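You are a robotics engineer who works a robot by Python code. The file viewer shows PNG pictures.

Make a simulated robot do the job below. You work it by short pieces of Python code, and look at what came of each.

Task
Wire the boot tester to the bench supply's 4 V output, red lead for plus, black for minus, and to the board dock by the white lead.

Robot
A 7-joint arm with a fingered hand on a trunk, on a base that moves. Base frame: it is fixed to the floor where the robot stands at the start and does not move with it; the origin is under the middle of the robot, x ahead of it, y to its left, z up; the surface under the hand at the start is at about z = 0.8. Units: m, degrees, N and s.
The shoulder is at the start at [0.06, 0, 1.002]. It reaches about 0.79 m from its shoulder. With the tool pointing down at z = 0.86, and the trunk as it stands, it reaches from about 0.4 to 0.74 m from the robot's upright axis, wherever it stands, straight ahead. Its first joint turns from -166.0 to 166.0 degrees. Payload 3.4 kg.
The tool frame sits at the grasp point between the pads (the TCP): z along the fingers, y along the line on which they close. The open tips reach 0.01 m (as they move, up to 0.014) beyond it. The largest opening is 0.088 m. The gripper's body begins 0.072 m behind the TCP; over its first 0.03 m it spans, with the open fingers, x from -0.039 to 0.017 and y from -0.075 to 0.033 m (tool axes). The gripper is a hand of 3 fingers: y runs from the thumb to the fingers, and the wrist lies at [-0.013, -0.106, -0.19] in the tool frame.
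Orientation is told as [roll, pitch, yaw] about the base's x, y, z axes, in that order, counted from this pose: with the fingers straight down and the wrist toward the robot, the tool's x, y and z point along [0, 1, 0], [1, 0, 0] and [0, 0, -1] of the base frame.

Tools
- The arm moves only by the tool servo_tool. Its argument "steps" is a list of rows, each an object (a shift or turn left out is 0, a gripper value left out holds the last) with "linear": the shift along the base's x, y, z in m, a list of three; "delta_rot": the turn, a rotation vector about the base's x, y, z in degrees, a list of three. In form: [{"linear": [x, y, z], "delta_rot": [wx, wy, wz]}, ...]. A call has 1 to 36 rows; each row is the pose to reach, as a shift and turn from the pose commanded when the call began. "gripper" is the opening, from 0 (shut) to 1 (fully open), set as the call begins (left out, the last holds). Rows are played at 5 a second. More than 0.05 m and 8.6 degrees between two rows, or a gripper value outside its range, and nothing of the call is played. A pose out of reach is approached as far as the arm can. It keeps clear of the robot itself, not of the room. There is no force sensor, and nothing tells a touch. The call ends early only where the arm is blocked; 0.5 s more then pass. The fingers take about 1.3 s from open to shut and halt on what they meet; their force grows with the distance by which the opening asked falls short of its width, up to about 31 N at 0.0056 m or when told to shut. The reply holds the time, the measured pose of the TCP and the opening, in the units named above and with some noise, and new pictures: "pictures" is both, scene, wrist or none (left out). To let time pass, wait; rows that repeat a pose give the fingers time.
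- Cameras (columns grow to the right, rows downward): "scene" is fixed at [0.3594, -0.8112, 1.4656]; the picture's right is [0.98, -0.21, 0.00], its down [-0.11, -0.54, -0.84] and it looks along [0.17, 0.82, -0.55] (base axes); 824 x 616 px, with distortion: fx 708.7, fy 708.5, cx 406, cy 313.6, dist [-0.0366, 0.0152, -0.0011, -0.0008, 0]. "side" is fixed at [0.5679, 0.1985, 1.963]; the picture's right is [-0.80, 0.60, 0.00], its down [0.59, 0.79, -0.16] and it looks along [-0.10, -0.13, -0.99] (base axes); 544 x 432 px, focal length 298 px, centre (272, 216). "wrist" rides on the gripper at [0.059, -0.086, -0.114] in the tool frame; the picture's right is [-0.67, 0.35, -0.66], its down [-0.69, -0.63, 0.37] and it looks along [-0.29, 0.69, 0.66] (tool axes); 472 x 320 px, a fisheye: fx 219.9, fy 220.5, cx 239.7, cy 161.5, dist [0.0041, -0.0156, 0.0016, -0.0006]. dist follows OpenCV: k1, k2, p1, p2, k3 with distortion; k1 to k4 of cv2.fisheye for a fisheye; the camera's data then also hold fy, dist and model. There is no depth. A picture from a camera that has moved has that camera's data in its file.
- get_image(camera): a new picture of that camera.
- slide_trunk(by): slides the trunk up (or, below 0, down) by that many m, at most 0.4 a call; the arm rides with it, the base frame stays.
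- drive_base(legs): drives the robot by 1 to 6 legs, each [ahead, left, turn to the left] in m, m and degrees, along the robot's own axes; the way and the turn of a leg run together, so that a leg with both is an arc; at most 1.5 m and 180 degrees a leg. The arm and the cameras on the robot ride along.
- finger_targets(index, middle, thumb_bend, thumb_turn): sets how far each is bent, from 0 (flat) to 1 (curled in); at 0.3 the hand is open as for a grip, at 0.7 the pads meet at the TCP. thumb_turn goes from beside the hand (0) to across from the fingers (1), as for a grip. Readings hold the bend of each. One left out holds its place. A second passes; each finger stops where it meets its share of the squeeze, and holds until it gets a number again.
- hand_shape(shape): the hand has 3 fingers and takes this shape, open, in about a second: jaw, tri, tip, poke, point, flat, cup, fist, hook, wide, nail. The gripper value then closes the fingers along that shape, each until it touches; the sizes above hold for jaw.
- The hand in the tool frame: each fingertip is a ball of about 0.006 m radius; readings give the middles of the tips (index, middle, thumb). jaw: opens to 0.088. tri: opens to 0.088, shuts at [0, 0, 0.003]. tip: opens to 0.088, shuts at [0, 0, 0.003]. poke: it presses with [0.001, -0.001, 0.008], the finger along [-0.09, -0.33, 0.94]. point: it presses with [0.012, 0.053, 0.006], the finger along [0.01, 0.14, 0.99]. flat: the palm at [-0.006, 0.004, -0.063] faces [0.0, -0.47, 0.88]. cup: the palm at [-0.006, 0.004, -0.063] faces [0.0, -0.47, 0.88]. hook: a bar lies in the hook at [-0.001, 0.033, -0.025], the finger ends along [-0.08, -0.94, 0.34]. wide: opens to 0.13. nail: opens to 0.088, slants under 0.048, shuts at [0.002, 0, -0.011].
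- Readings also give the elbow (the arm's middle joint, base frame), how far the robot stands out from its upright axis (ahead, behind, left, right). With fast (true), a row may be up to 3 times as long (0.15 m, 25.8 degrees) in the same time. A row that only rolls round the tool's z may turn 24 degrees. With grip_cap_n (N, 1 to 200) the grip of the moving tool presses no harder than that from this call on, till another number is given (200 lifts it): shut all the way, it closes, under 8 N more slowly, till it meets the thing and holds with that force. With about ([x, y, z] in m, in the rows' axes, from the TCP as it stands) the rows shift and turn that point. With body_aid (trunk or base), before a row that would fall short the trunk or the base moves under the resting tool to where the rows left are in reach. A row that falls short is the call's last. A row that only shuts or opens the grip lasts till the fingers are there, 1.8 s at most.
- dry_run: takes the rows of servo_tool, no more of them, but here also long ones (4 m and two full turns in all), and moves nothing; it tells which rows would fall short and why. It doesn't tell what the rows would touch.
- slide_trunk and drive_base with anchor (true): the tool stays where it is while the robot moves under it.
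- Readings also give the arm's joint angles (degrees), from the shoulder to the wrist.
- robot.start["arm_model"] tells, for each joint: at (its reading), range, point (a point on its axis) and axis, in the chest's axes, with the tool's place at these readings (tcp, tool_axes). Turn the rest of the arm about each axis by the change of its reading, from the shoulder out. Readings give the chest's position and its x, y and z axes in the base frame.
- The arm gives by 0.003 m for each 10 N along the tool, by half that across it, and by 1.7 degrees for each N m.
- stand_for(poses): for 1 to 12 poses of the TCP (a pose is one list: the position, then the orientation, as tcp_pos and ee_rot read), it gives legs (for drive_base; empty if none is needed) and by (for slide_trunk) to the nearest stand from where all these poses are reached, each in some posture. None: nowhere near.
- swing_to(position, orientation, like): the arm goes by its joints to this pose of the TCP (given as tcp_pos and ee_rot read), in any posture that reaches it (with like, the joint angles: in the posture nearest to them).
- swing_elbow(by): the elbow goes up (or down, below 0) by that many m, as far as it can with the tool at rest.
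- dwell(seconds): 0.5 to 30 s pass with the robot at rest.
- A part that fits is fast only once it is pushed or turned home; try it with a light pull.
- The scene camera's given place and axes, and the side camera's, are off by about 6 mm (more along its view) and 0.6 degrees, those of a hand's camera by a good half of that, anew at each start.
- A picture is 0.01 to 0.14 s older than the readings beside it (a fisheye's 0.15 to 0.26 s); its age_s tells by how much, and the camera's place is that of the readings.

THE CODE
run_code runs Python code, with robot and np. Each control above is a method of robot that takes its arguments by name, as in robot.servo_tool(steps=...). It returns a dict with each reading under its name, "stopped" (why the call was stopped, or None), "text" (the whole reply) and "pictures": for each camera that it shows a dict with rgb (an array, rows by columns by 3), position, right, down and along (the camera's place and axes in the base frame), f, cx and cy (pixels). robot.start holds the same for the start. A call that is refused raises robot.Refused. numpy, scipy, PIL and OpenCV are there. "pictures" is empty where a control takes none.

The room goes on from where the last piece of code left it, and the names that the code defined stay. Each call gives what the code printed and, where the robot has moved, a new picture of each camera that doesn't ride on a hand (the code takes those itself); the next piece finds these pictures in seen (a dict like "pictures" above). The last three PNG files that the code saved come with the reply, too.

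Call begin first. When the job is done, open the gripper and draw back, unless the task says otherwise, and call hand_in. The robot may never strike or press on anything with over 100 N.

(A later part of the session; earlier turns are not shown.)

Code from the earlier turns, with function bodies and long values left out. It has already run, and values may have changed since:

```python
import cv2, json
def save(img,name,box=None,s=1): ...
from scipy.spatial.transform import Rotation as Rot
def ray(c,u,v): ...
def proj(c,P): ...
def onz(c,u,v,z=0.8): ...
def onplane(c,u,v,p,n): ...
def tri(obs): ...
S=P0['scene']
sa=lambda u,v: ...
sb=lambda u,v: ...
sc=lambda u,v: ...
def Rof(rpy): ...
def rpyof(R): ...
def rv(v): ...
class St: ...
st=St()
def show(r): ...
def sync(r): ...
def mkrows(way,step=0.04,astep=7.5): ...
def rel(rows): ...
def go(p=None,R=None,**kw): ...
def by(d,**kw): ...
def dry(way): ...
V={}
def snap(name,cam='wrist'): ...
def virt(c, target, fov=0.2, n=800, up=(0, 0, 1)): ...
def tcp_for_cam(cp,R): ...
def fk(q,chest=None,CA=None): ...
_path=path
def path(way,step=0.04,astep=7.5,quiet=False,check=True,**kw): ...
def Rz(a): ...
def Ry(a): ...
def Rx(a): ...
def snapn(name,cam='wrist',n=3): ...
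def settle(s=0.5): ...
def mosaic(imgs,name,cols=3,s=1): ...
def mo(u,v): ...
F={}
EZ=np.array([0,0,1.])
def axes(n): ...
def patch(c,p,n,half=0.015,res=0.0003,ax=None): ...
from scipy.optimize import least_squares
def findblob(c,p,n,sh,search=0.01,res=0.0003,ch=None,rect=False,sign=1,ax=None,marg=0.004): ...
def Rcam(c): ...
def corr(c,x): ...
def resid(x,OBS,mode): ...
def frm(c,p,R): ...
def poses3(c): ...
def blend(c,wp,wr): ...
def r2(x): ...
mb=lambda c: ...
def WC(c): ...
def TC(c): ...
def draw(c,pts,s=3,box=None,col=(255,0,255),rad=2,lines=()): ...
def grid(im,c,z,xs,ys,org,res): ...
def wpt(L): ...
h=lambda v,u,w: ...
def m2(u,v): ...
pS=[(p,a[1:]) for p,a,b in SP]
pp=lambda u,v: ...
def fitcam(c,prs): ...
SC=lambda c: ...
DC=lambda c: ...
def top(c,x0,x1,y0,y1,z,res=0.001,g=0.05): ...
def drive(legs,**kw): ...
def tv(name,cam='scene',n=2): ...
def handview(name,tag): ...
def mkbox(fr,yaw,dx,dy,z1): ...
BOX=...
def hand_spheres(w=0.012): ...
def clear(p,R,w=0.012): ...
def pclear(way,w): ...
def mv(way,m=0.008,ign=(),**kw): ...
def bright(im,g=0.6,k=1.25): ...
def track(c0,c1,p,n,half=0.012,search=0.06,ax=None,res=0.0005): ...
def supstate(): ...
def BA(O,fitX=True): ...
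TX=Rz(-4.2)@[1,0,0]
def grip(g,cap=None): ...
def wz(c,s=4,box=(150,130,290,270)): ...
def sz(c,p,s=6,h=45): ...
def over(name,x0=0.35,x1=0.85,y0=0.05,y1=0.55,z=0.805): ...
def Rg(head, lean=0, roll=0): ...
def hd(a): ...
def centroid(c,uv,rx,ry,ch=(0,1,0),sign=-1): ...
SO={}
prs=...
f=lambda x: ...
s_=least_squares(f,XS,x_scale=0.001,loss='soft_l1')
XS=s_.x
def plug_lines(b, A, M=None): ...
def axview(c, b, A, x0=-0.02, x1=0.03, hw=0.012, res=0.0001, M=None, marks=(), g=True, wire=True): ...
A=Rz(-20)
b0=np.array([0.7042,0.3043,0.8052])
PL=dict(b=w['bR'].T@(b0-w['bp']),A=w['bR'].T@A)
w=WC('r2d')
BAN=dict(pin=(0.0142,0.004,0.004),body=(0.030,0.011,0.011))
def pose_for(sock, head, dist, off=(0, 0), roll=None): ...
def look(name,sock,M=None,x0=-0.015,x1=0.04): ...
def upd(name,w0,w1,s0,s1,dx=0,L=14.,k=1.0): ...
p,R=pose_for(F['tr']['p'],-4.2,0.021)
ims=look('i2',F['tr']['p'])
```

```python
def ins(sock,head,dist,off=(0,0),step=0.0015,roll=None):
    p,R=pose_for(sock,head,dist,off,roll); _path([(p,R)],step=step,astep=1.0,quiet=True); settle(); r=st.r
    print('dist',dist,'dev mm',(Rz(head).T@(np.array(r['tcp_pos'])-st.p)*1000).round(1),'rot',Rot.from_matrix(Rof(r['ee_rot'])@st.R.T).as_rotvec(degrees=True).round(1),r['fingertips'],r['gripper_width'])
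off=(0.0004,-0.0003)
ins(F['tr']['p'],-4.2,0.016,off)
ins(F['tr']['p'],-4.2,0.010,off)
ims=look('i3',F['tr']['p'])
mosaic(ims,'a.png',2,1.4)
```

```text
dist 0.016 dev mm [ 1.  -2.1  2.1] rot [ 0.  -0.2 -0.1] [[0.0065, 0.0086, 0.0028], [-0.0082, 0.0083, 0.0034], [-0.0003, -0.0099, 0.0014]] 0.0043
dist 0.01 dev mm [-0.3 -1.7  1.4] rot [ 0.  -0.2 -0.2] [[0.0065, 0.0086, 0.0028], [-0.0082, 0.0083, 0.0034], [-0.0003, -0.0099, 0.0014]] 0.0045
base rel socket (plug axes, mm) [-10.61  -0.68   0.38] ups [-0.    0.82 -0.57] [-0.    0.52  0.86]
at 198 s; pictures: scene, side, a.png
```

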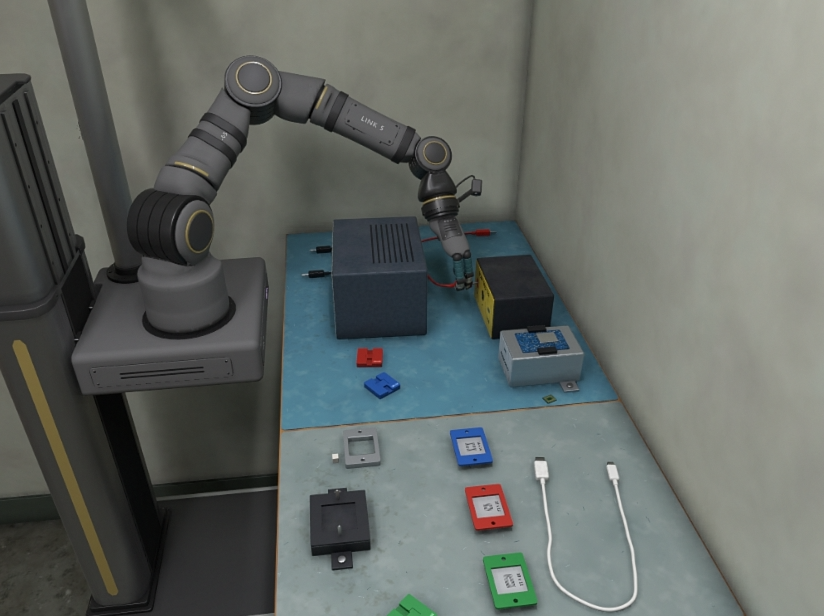

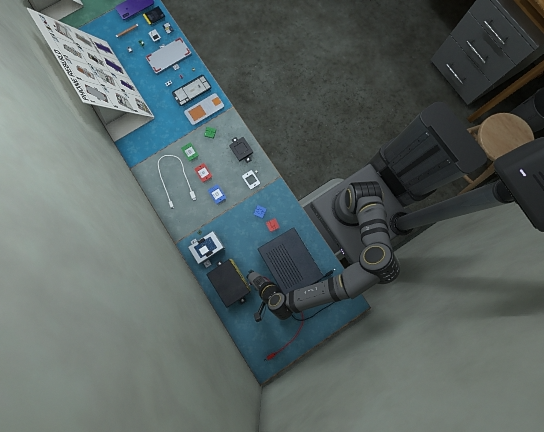

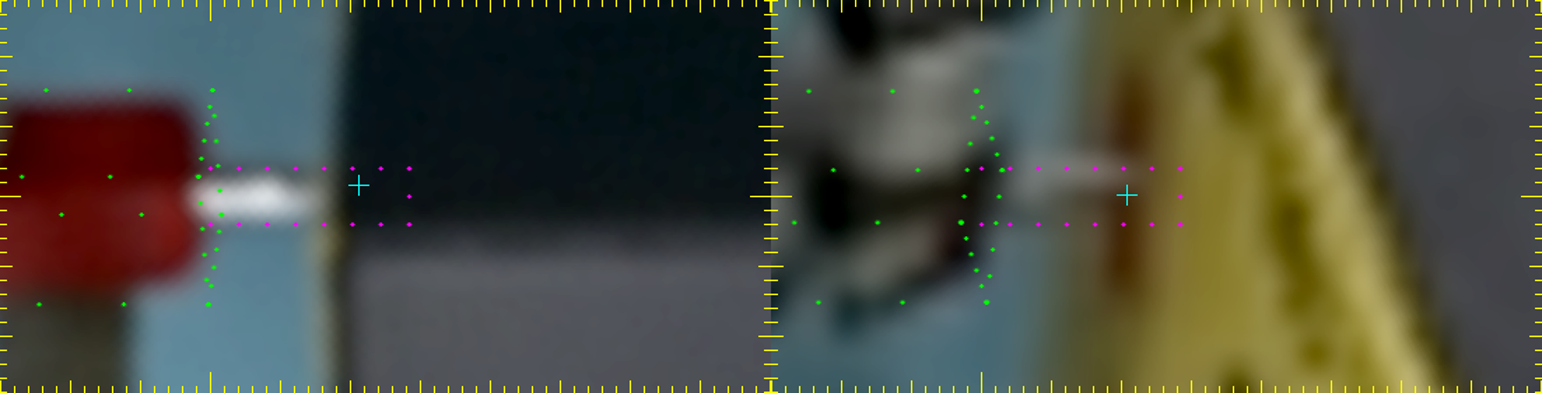

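```python
ins(F['tr']['p'],-4.2,0.005,off)
ims=look('i4',F['tr']['p'])
mosaic(ims,'a.png',2,1.4)
```

```text
dist 0.005 dev mm [-0.8 -2.2  1.9] rot [ 0.   0.  -0.2] [[0.0056, 0.0081, 0.003], [-0.0082, 0.0083, 0.0034], [-0.0014, -0.0104, 0.0018]] 0.0051
base rel socket (plug axes, mm) [-5.74 -0.33  0.71] ups [-0.    0.82 -0.57] [-0.    0.52  0.86]
at 200 s; pictures: scene, side, a.png
```

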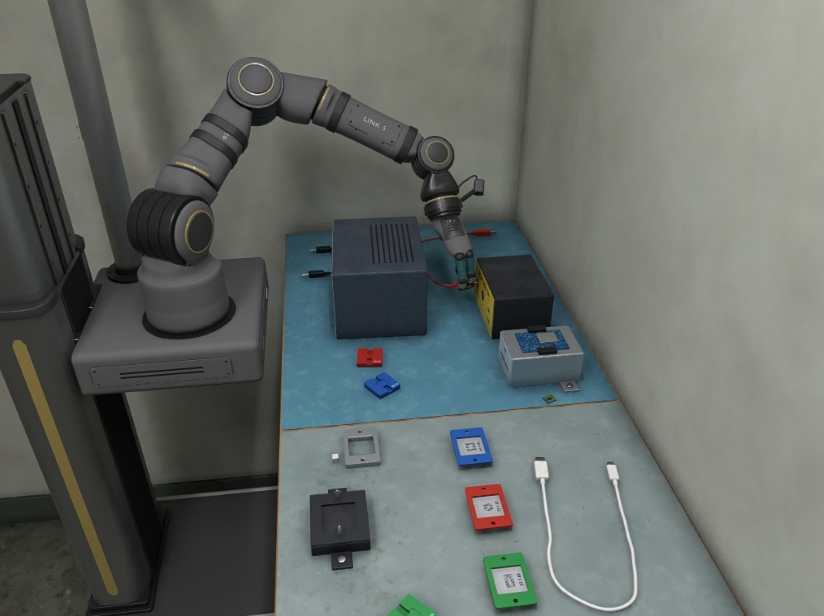

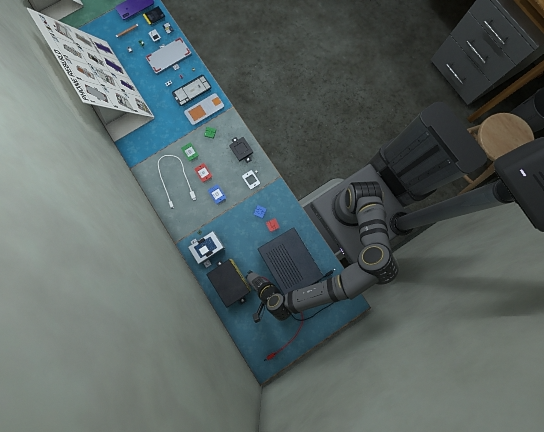

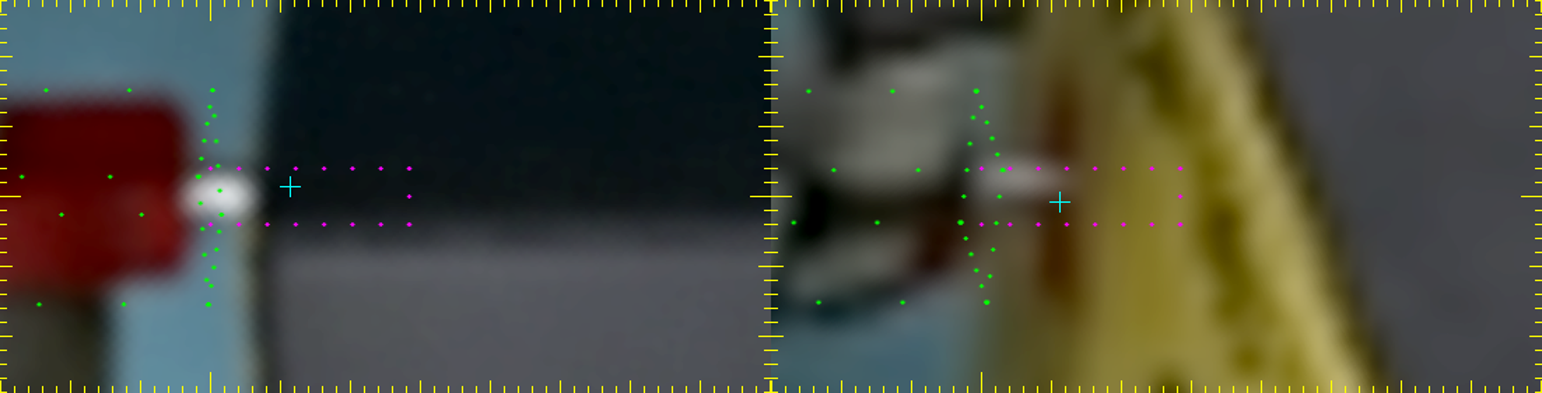

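```python
ins(F['tr']['p'],-4.2,-0.001,off)
ims=look('i5',F['tr']['p'],x0=-0.025,x1=0.03)
ins(F['tr']['p'],-4.2,-0.004,off)
ims+=look('i6',F['tr']['p'],x0=-0.025,x1=0.03)
mosaic(ims,'a.png',2,1.4)
```

```text
dist -0.001 dev mm [-4.3 -2.   1.2] rot [-0.1  0.1 -0.3] [[0.0056, 0.0081, 0.003], [-0.0082, 0.0083, 0.0034], [-0.0017, -0.01, 0.0014]] 0.0056
base rel socket (plug axes, mm) [-1.13 -0.52  0.21] ups [-0.    0.82 -0.57] [-0.    0.52  0.86]
dist -0.004 dev mm [-3.4 -1.7  0.9] rot [-0.1  0.1 -0.4] [[0.0072, 0.0073, 0.0032], [-0.0064, 0.0084, 0.0023], [-0.0006, -0.0103, 0.0021]] 0.0049
base rel socket (plug axes, mm) [ 2.35 -0.48  0.26] ups [-0.    0.82 -0.57] [-0.    0.52  0.86]
at 203 s; pictures: scene, side, a.png
```

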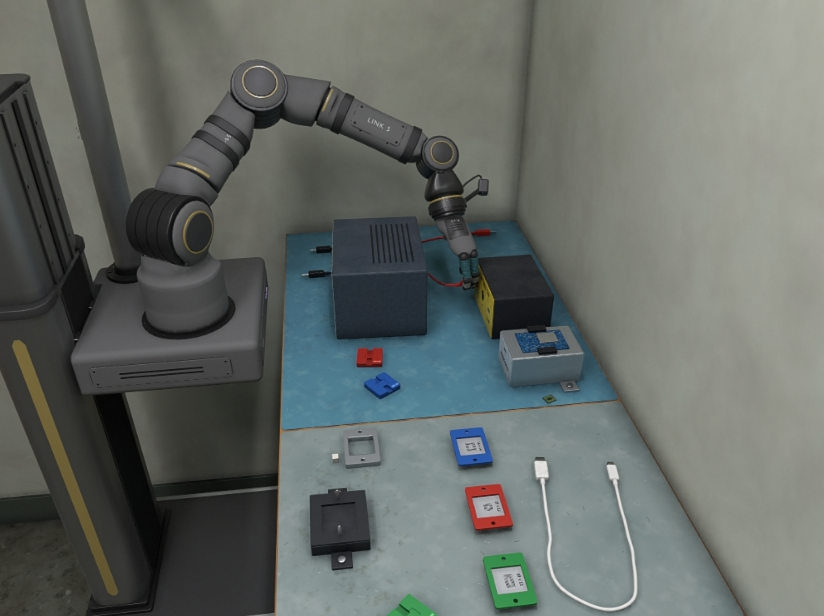

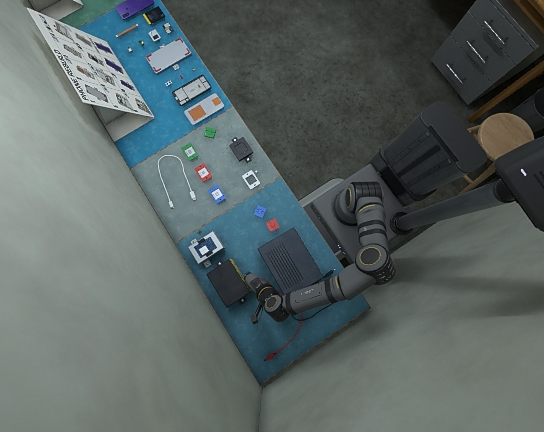

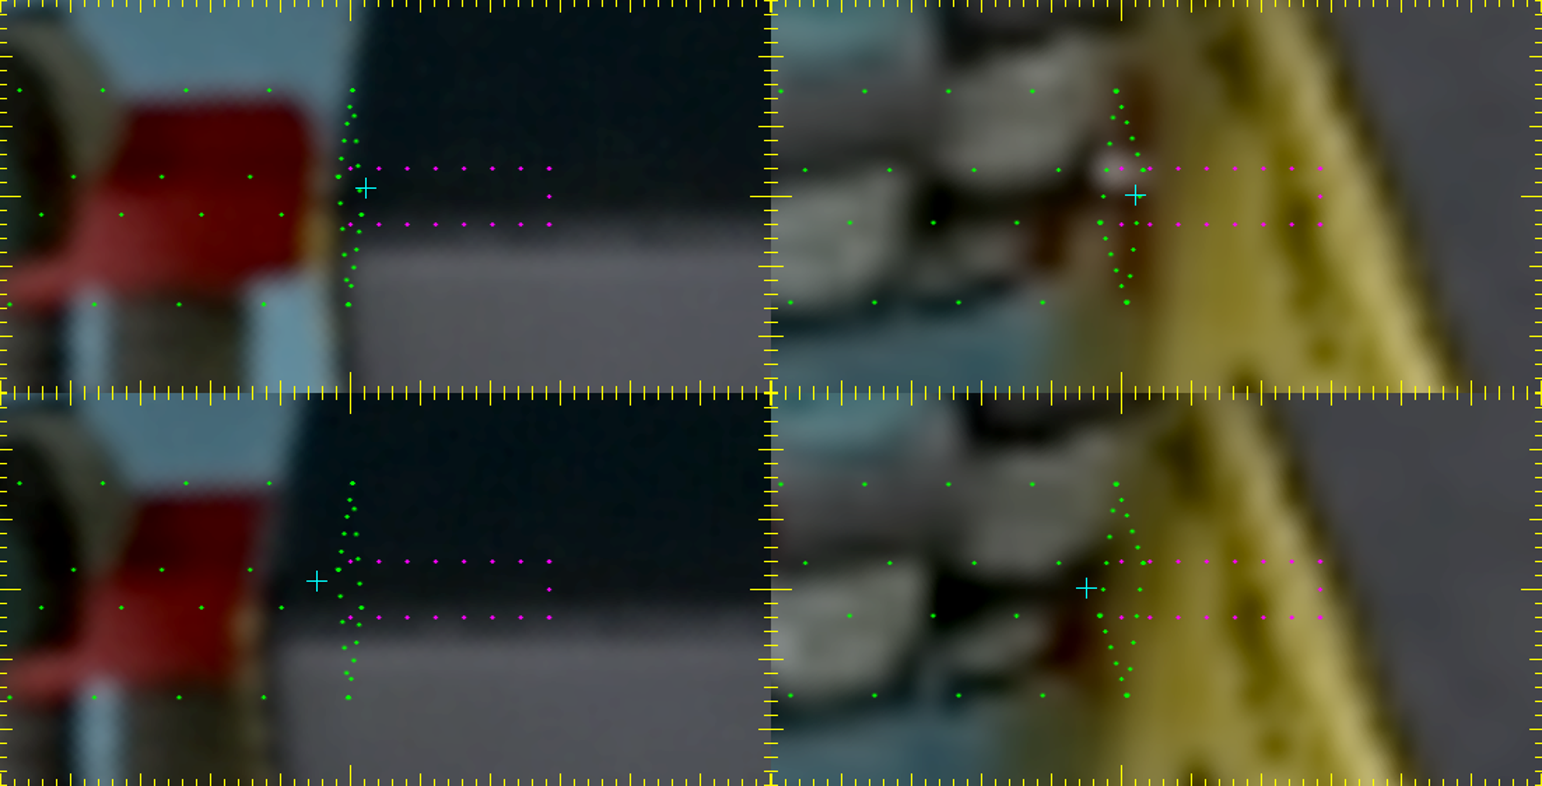

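```python
ins(F['tr']['p'],-4.2,-0.0055,off)
ims=look('i7',F['tr']['p'],x0=-0.025,x1=0.03)
ins(F['tr']['p'],-4.2,-0.001,off)
ims+=look('i8',F['tr']['p'],x0=-0.025,x1=0.03)
ins(F['tr']['p'],-4.2,0.0015,off)
ims+=look('i9',F['tr']['p'],x0=-0.025,x1=0.03)
mosaic(ims,'a.png',2,1.3)
```

```text
dist -0.0055 dev mm [-4.6 -1.9  1. ] rot [-0.1  0.2 -0.4] [[0.0072, 0.0073, 0.0032], [-0.0064, 0.0084, 0.0023], [-0.0006, -0.0103, 0.0021]] 0.0049
base rel socket (plug axes, mm) [ 3.25 -0.56  0.29] ups [ 0.    0.82 -0.57] [-0.    0.52  0.86]
dist -0.001 dev mm [-2.6 -0.8  2.1] rot [ 0.   0.  -0.1] [[0.0072, 0.0073, 0.0032], [-0.0064, 0.0084, 0.0023], [0.0014, -0.0101, 0.0024]] 0.0049
base rel socket (plug axes, mm) [-0.4  -0.25  0.82] ups [ 0.    0.82 -0.57] [-0.    0.52  0.86]
dist 0.0015 dev mm [-0.1 -1.3  0.8] rot [-0.1 -0.2 -0.2] [[0.0072, 0.0073, 0.0032], [-0.0058, 0.0083, 0.0032], [0.0014, -0.0101, 0.0024]] 0.0043
base rel socket (plug axes, mm) [-1.7  -0.25  0.14] ups [-0.    0.82 -0.57] [-0.    0.52  0.86]
at 206 s; pictures: scene, side, a.png
```

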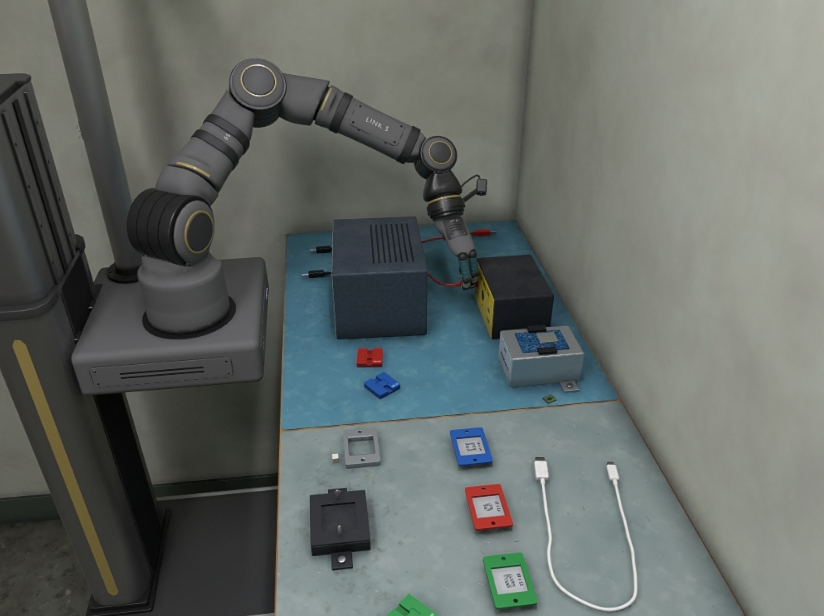

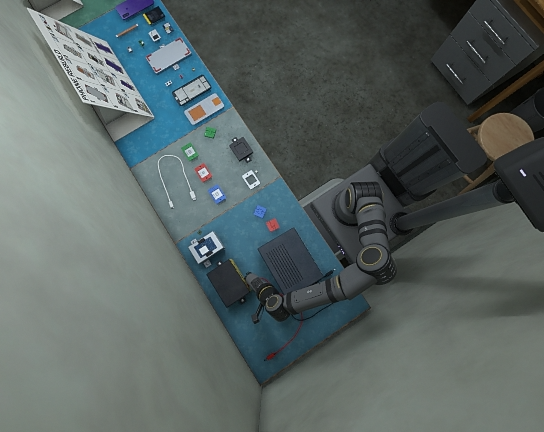

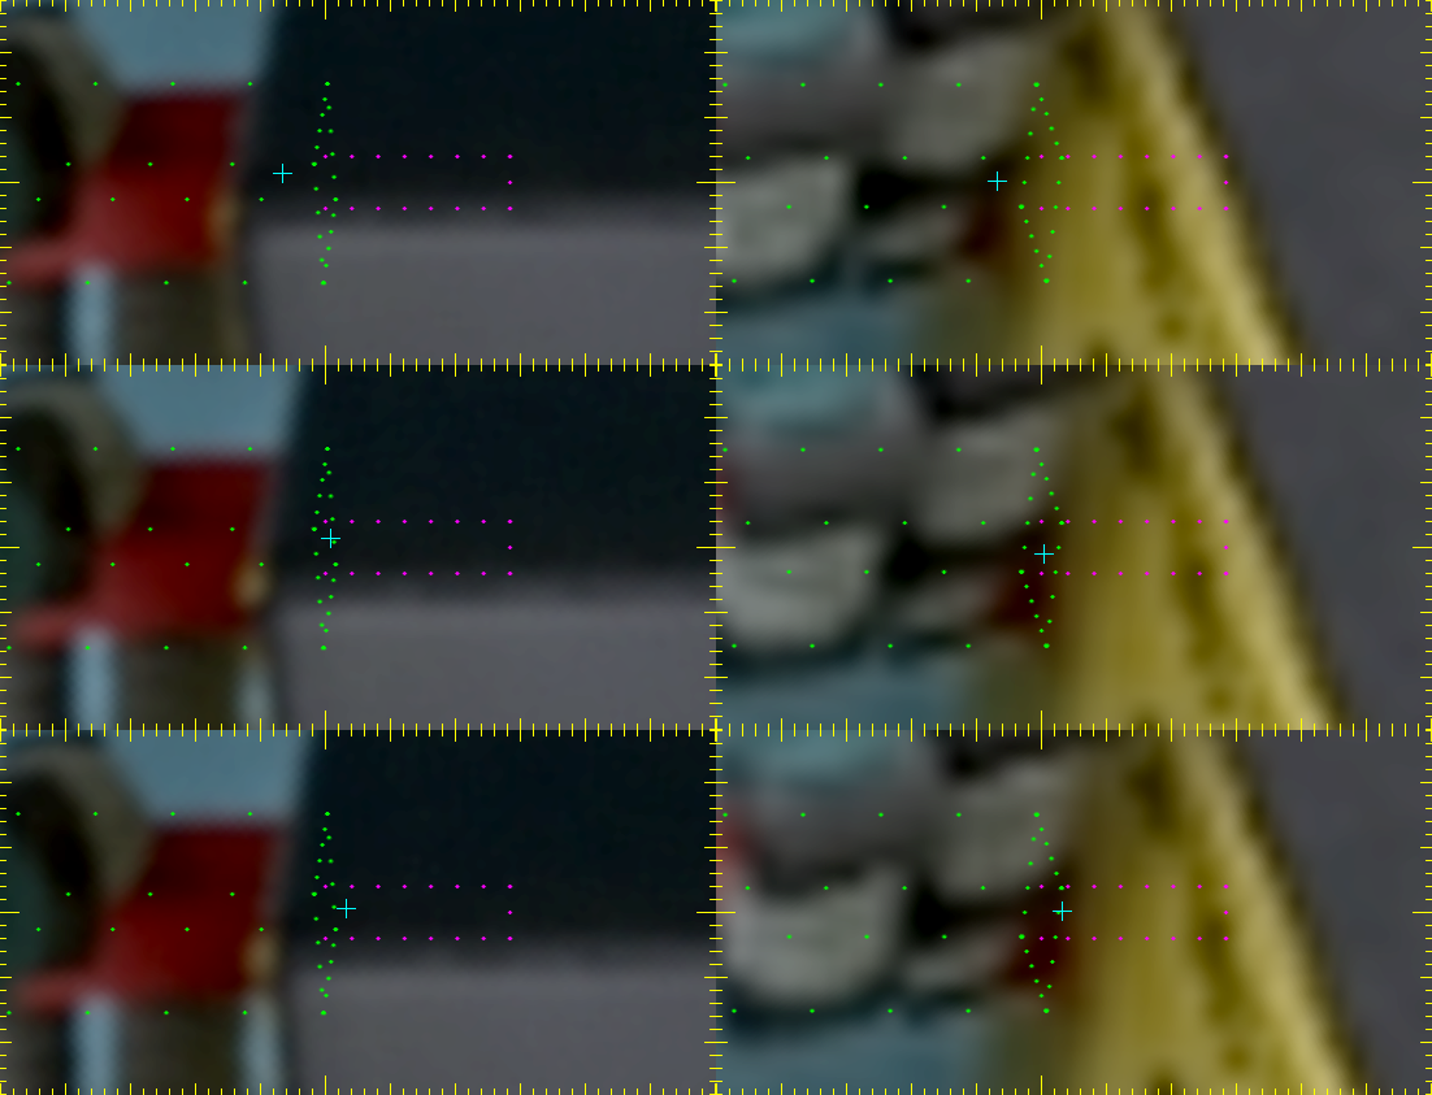

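```python
ins(F['tr']['p'],-4.2,0.0,off)
grip(0.25)
go(st.p-TX*0.004+EZ*0.03,step=0.008); settle()
mv([(st.p-TX*0.02+EZ*0.04,Rg(-4,12))],m=0.004); settle(); snapn('c1'); snapn('c1s','scene',6)
A=Rz(-4.2)
def seat(names,sock,head,M=None):
    ims=[]
    for n in names:
        c=SC(n) if V[n].get('model')=='radial' else WC(n)
        ims.append(axview(c,np.array(sock),Rz(head),-0.045,0.01,0.014,M=M)[0])
    return ims
mosaic(seat(['c1','c1s'],F['tr']['p'],-4.2),'a.png',2,1.3); save(V['c1']['rgb'],'b.png',None,2)
```

```text
dist 0.0 dev mm [-1.4 -1.5  0.8] rot [-0.1 -0.2 -0.2] [[0.0072, 0.0073, 0.0032], [-0.0058, 0.0083, 0.0032], [0.0014, -0.0101, 0.0024]] 0.0043
w 0.0212 [[0.0083, 0.0169, 0.0028], [-0.007, 0.0173, 0.0028], [-0.0011, -0.0178, 0.0033]] [0.6, 0.6, 0.61, 1.0] dp [-1.  -0.7  1.7]
t 210.2 p [0.6611, 0.2056, 0.8768] rot [6.8, -0.1, -90.5] w 0.0212 q [-60.2, 48.5, -61.0, 91.7, 4.1, 58.4, 97.4] stop None
t 211.7 p [0.6416, 0.2073, 0.9153] rot [12.2, 0.2, -93.7] w 0.0212 q [-69.8, 42.4, -68.8, 98.4, 0.9, 58.4, 102.9] stop None
at 212 s; pictures: scene, side, a.png, b.png
```

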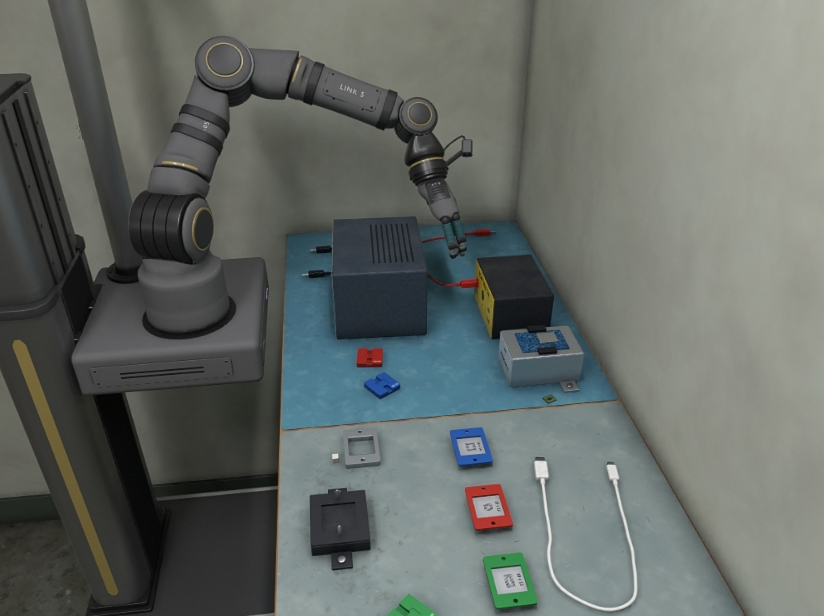

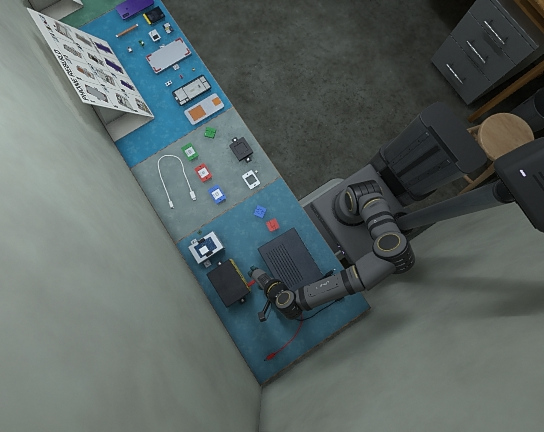

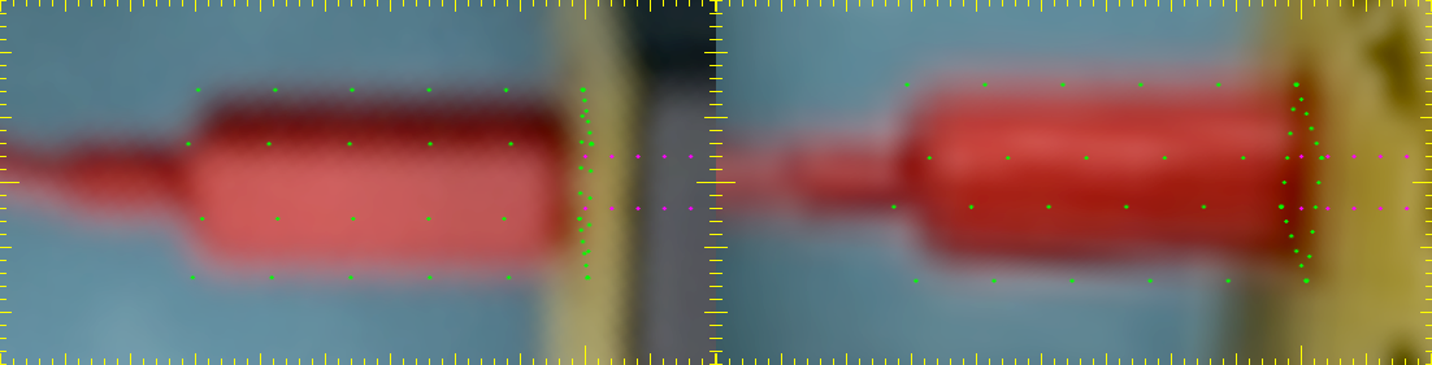

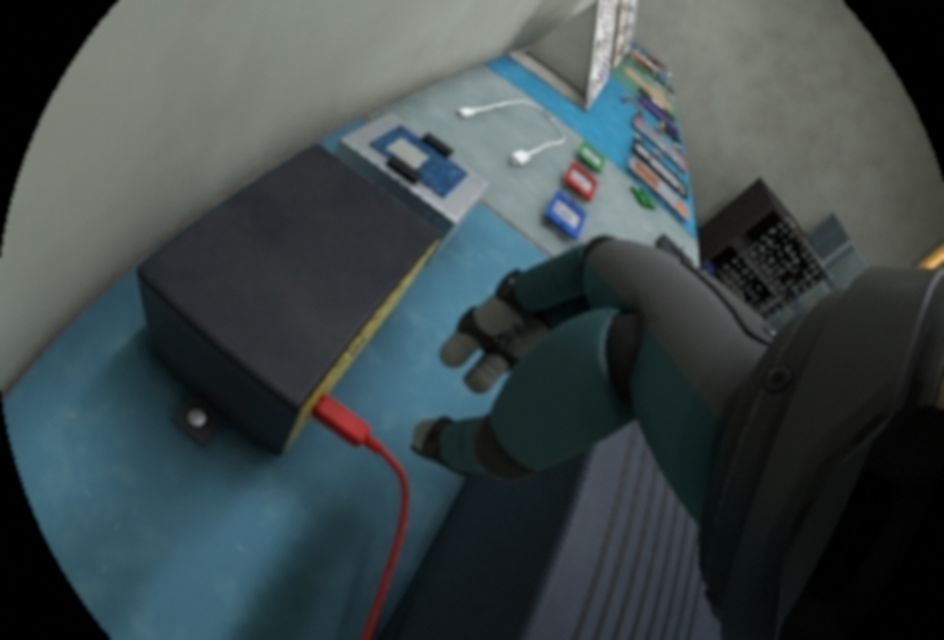

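```python
mv([([0.63,0.25,1.0],Rg(0,8)),([0.62,0.36,0.98],[0,0,-10])]); settle(); snapn('o1'); print(st.r['elbow'])
mv([([0.54,0.38,0.97],[0,0,10])]); settle(); snapn('o2'); print(st.r['elbow'])
mosaic([bright(top(WC(k),0.36,0.84,0.15,0.55,0.803,0.0006)) for k in ['o1','o2']],'a.png',2)
mosaic([V['o1']['rgb'],V['o2']['rgb']],'b.png',2,1.6)
```

```text
t 215.8 p [0.6202, 0.3586, 0.9816] rot [-0.2, -0.3, -10.1] w 0.0212 q [-90.2, 9.4, -64.6, 108.1, -19.3, 38.1, 46.8] stop None
[0.2294, 0.2607, 1.254]
t 217.6 p [0.5403, 0.3787, 0.9721] rot [0.2, -0.2, 10.2] w 0.0212 q [-94.5, -20.3, -53.3, 126.4, -50.7, 40.5, 56.7] stop None
[0.2251, 0.1359, 1.252]
at 218 s; pictures: scene, side, a.png, b.png
```

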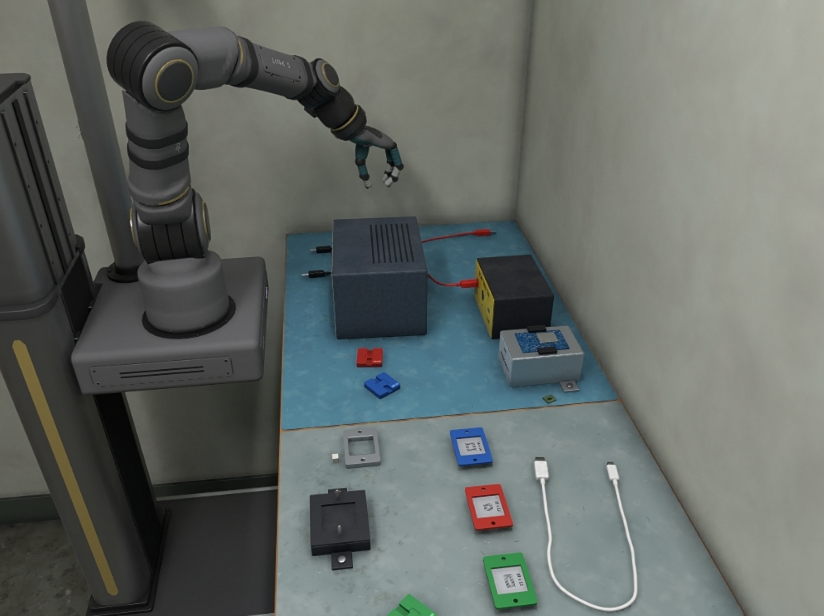

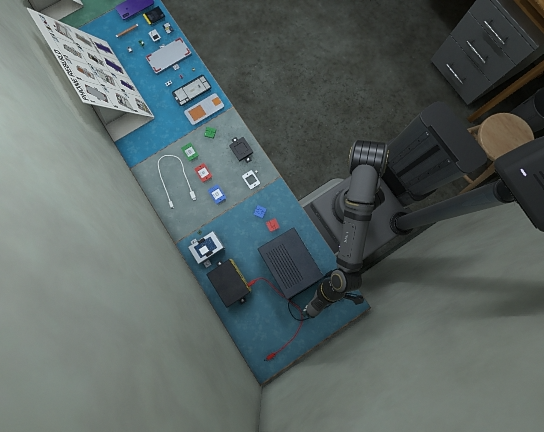

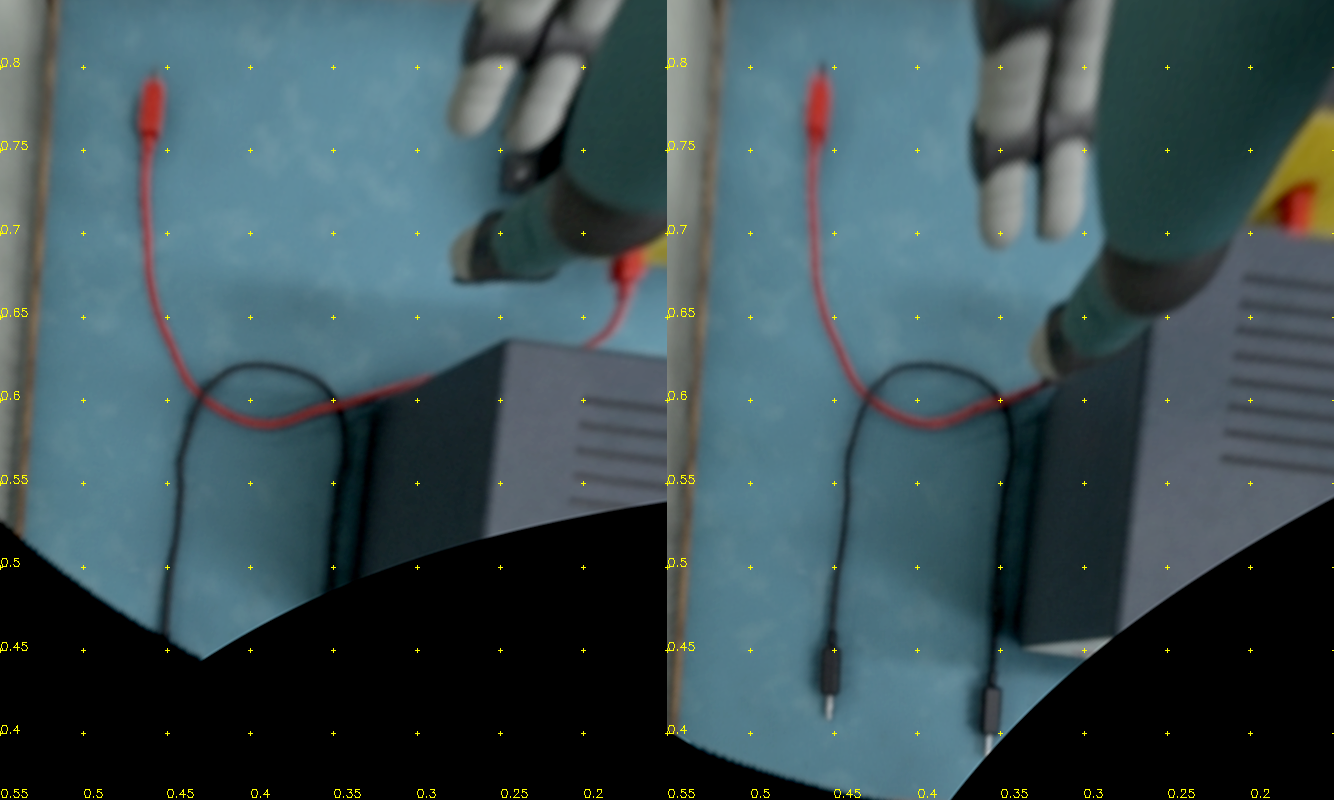

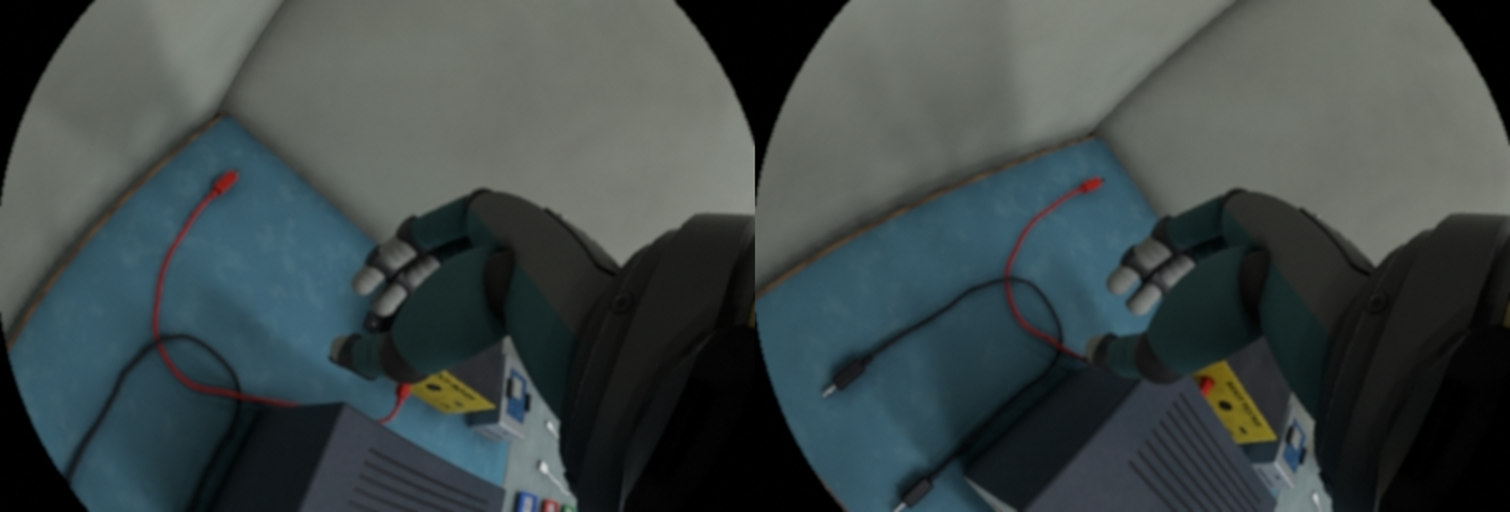

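```python
R=Rg(180,5); pg=np.array([0.447,0.452,0.8100]); print(rpyof(R),clear(pg,R,0.03))
r=robot.servo_tool(steps=[{}],gripper=0.35); st.r=r
try:
    mv([([0.50,0.43,0.97],[0,0,50]),([pg[0],pg[1],0.92],R)]); print(st.r['elbow'])
    mv([([pg[0],pg[1],0.84],R)],step=0.02,m=0.006); settle(); a=snapn('b2a'); print(st.r['elbow'])
    save(a['rgb'],'a.png',None,2)
    mosaic([bright(top(WC(k),0.40,0.49,0.42,0.485,0.8062,0.0002,0.01)) for k in ['o2','b2a']],'b.png',2)
except RuntimeError as e: print(e)
```

```text
[ 5.  0. 90.] {'supply': np.float64(0.013598320608048269), 'tester': np.float64(0.2160256364613457), 'dock': np.float64(0.3347112927407372), 'table': np.float64(-0.00027298577900414234), 'wallL': np.float64(0.0362430621169938), 'wallB': np.float64(0.31963012498944304)}
t 222.3 p [0.4473, 0.4514, 0.9213] rot [5.1, 0.2, 90.2] w 0.0297 q [-133.2, -62.1, -78.5, 123.9, -43.1, 49.7, -21.2] stop None
[0.3661, 0.0533, 1.1308]
t 223.7 p [0.4456, 0.451, 0.8414] rot [5.2, 0.3, 90.2] w 0.0297 q [-136.9, -64.0, -92.7, 128.2, -51.6, 38.2, -22.0] stop None
[0.3814, 0.0589, 1.115]
at 224 s; pictures: scene, side, a.png, b.png
```

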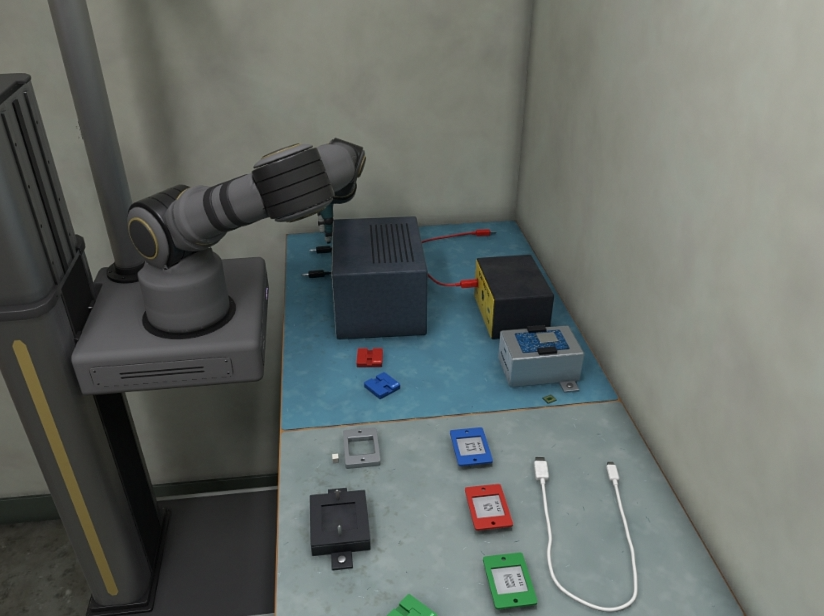

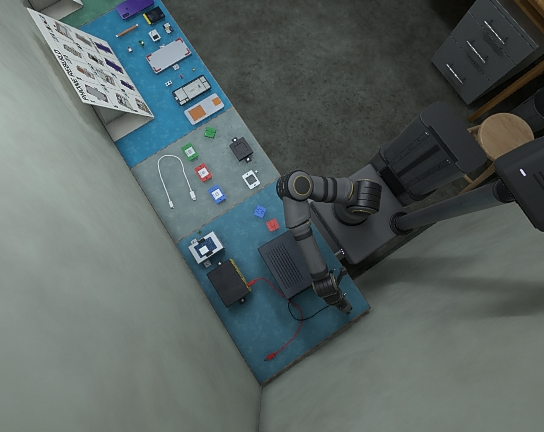

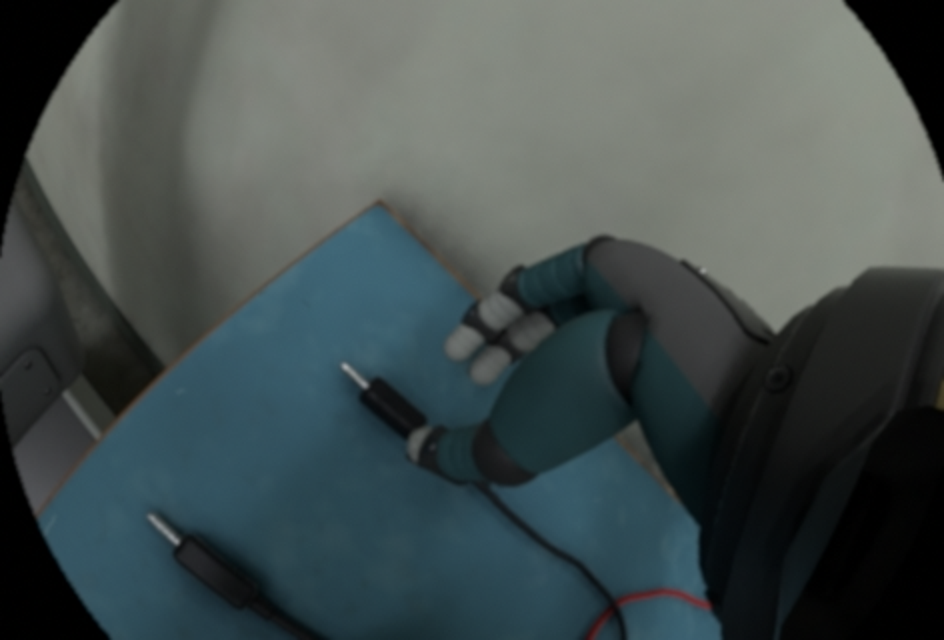

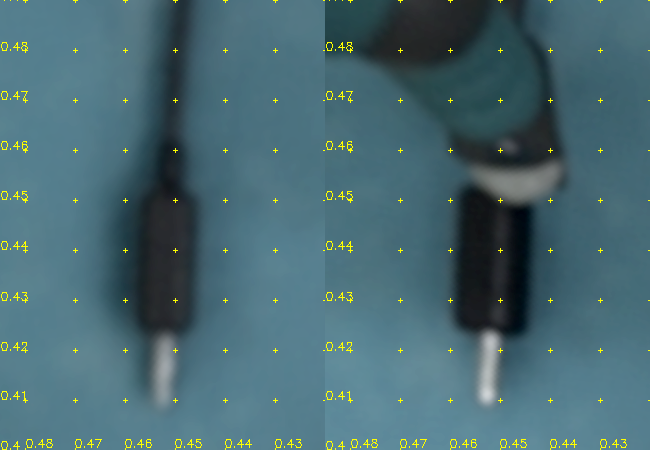

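```python
pg=np.array([0.4423,0.4513,0.8100]); Rb=Rg(178,5)
way=[(pg,Rb),(pg+[0,0,0.09],Rb),([0.52,0.44,0.97],Rg(130,5)),([0.60,0.40,0.97],Rg(70,5)),([0.65,0.33,0.96],Rg(10,5)),([0.645,0.24,0.93],Rg(-25,5)),([0.638,0.168,0.90],Rg(-10,5)),([0.638,0.168,0.847],Rg(-4,5))]
way=[(np.array(p),R) for p,R in way]
rows=mkrows(way,0.03,8); print(len(rows))
rows=[rows[int(i)] for i in np.linspace(0,len(rows)-1,36)] if len(rows)>36 else rows
print(robot.dry_run(steps=rel(rows))['text'])
print(pclear(way,0.01))
```

```text
37
would fall short: row 29, 30, 31, 32, 33, 34, 35, 36 (row 29: joint 6 at its end (1 is at the shoulder); short by 0.007 m and 127.0 degrees; another posture of the arm reaches the last pose; with body_aid the robot looks for a place from which the rows are in reach)
fingertips at the last pose, as now bent (base frame): [[0.645, 0.146, 0.846], [0.63, 0.146, 0.844], [0.64, 0.189, 0.845]]
{'supply': 0.0117, 'tester': 0.0254, 'dock': 0.0851, 'table': -0.0003, 'wallL': 0.0303, 'wallB': 0.0925}
at 224 s; pictures: scene, side
```

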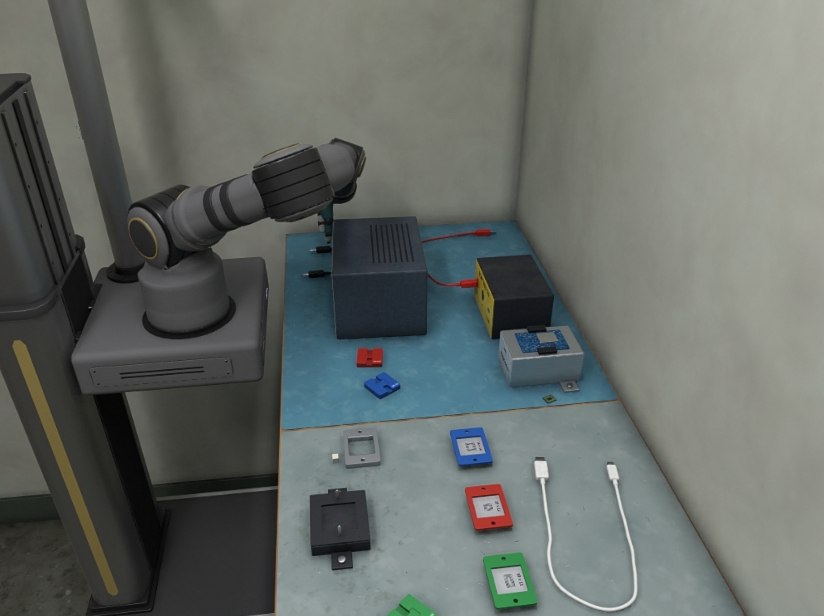

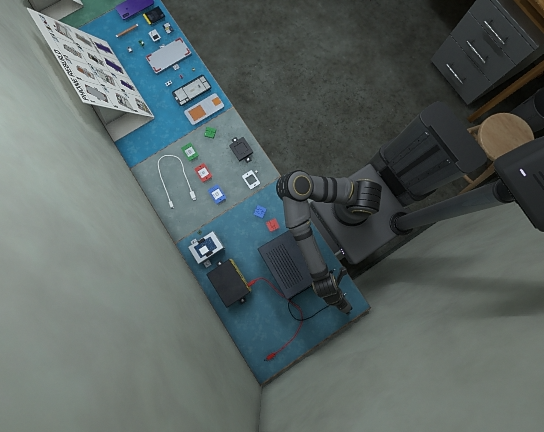

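```python
def reset(p=(0.66,0.22,1.08),rpy=(0,0,0),like=(0,15,0,90,0,45,0)):
    r=robot.swing_to(position=[float(x) for x in p],orientation=[float(x) for x in rpy],like=list(like)); show(r); settle(); st.p=np.array(p,float); st.R=Rof(rpy); print('elbow',st.r['elbow'])
def dryway(way,step=0.03,astep=8):
    way=[(np.array(p,float),Rof(R) if np.array(R).shape==(3,) else R) for p,R in way]
    rows=mkrows(way,step,astep)
    rows=[rows[int(i)] for i in np.linspace(0,len(rows)-1,36)] if len(rows)>36 else rows
    print(robot.dry_run(steps=rel(rows))['text'].split('\n')[0], pclear(way,0.012))
mv([(st.p+[0,0,0.12],None),([0.55,0.36,1.05],[0,0,40]),([0.62,0.25,1.10],[0,0,0])])
reset((0.66,0.22,1.10))
mv([([0.62,0.40,1.0],Rb)]); print(st.r['elbow'])
mv([([0.50,0.45,0.96],Rb),(pg+[0,0,0.09],Rb)]); print(st.r['elbow'])
dryway(way)
```

```text
t 228.6 p [0.6206, 0.2494, 1.1001] rot [0.0, -0.1, 0.0] w 0.0297 q [-98.0, -26.8, -67.2, 97.1, -43.3, 61.2, 32.2] stop None
t 231.9 p [0.6605, 0.2207, 1.1006] rot [-0.2, 0.0, 0.2] w 0.0297 q [1.5, 3.1, 5.3, 87.7, -0.4, 52.3, 0.0] stop None
elbow [0.244, 0.2073, 1.2583]
t 236.1 p [0.6209, 0.4003, 1.0007] rot [5.1, 0.1, 88.1] w 0.0297 q [3.2, 28.5, 25.2, 75.1, 26.0, 73.4, -77.9] stop None
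[0.3468, 0.207, 1.2166]
t 238.0 p [0.4421, 0.4514, 0.9] rot [5.0, 0.1, 88.1] w 0.0297 q [2.7, 2.5, 33.5, 127.4, 48.5, 46.2, -92.8] stop None
[0.2382, 0.2244, 1.2585]
would fall short: row 29, 30, 31, 32, 33, 34, 35, 36 (row 29: joint 6 at its end (1 is at the shoulder); short by 0.007 m and 127.0 degrees; another posture of the arm reaches the last pose; with body_aid the robot looks for a place from which the rows are in reach) {'supply': 0.0117, 'tester': 0.0254, 'dock': 0.0848, 'table': -0.0003, 'wallL': 0.0303, 'wallB': 0.0925}
at 238 s; pictures: scene, side
```

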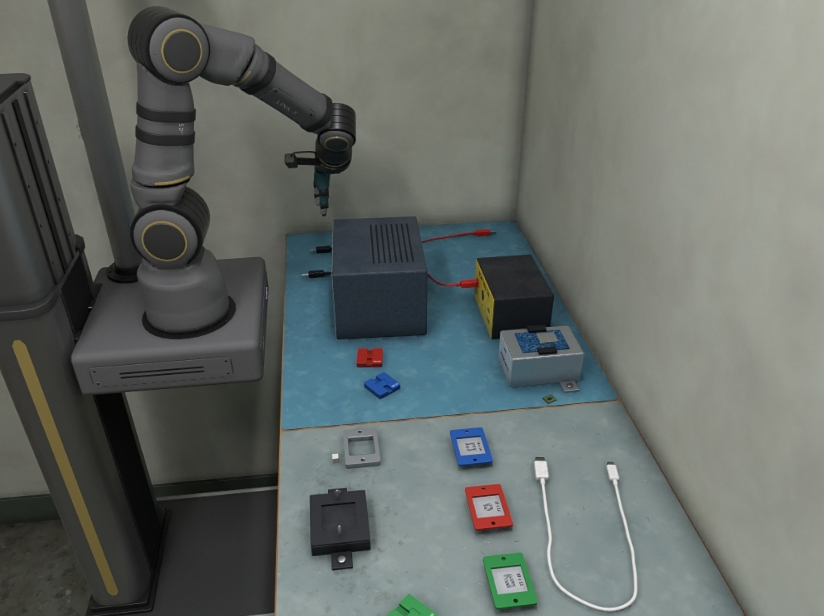

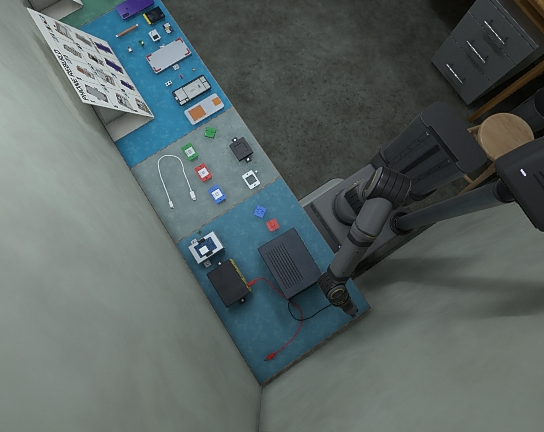

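```python
mv([(pg+[0,0,0.03],Rb)],step=0.02,m=0.006); 
go(pg,Rb,step=0.008); settle(); a=snapn('b2b'); print(st.r['elbow'])
grip(0.0,200); b=snapn('b2c')
go(st.p+[0,0,0.05],step=0.01); settle(); c=snapn('b2d'); print(st.r['fingertips'],st.r['gripper_width'])
w=WC('b2b'); A=Rz(178); b0=np.array([0.4238,0.452,0.8063])
PL=dict(b=w['bR'].T@(b0-w['bp']),A=w['bR'].T@A); print(PL)
mosaic([axview(TC(k),PL['b'],PL['A'],-0.025,0.025)[0] for k in ['b2b','b2c','b2d']],'a.png',3)
save(c['rgb'],'b.png',None,2)
```

```text
t 239.1 p [0.4407, 0.4507, 0.8403] rot [5.1, 0.1, 88.1] w 0.0297 q [2.1, 13.1, 33.7, 130.2, 51.7, 35.4, -102.2] stop None
t 240.4 p [0.4437, 0.4513, 0.8114] rot [5.1, 0.0, 88.1] w 0.03 q [2.2, 19.8, 34.0, 130.3, 53.6, 30.0, -107.8] stop None
[0.3126, 0.2136, 1.2356]
w 0.0054 [[0.0054, 0.0112, 0.0032], [-0.0066, 0.0103, 0.003], [-0.0003, -0.0069, 0.002]] [0.66, 0.66, 0.69, 1.0] dp [-0.1 -0.2  0.2]
t 244.7 p [0.4403, 0.4504, 0.8588] rot [5.1, 0.2, 88.1] w 0.0057 q [2.4, 9.3, 33.7, 129.7, 50.5, 38.9, -99.0] stop None
[[0.0065, 0.01, 0.0027], [-0.008, 0.0113, 0.0031], [-0.0003, -0.0069, 0.002]] 0.0057
{'b': array([ 0.0182, -0.    ,  0.0058]), 'A': array([[ 0.9962,  0.0015,  0.0876],
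       [ 0.0016, -1.    , -0.0001],
       [ 0.0876,  0.0002, -0.9962]])}
at 245 s; pictures: scene, side, a.png, b.png
```

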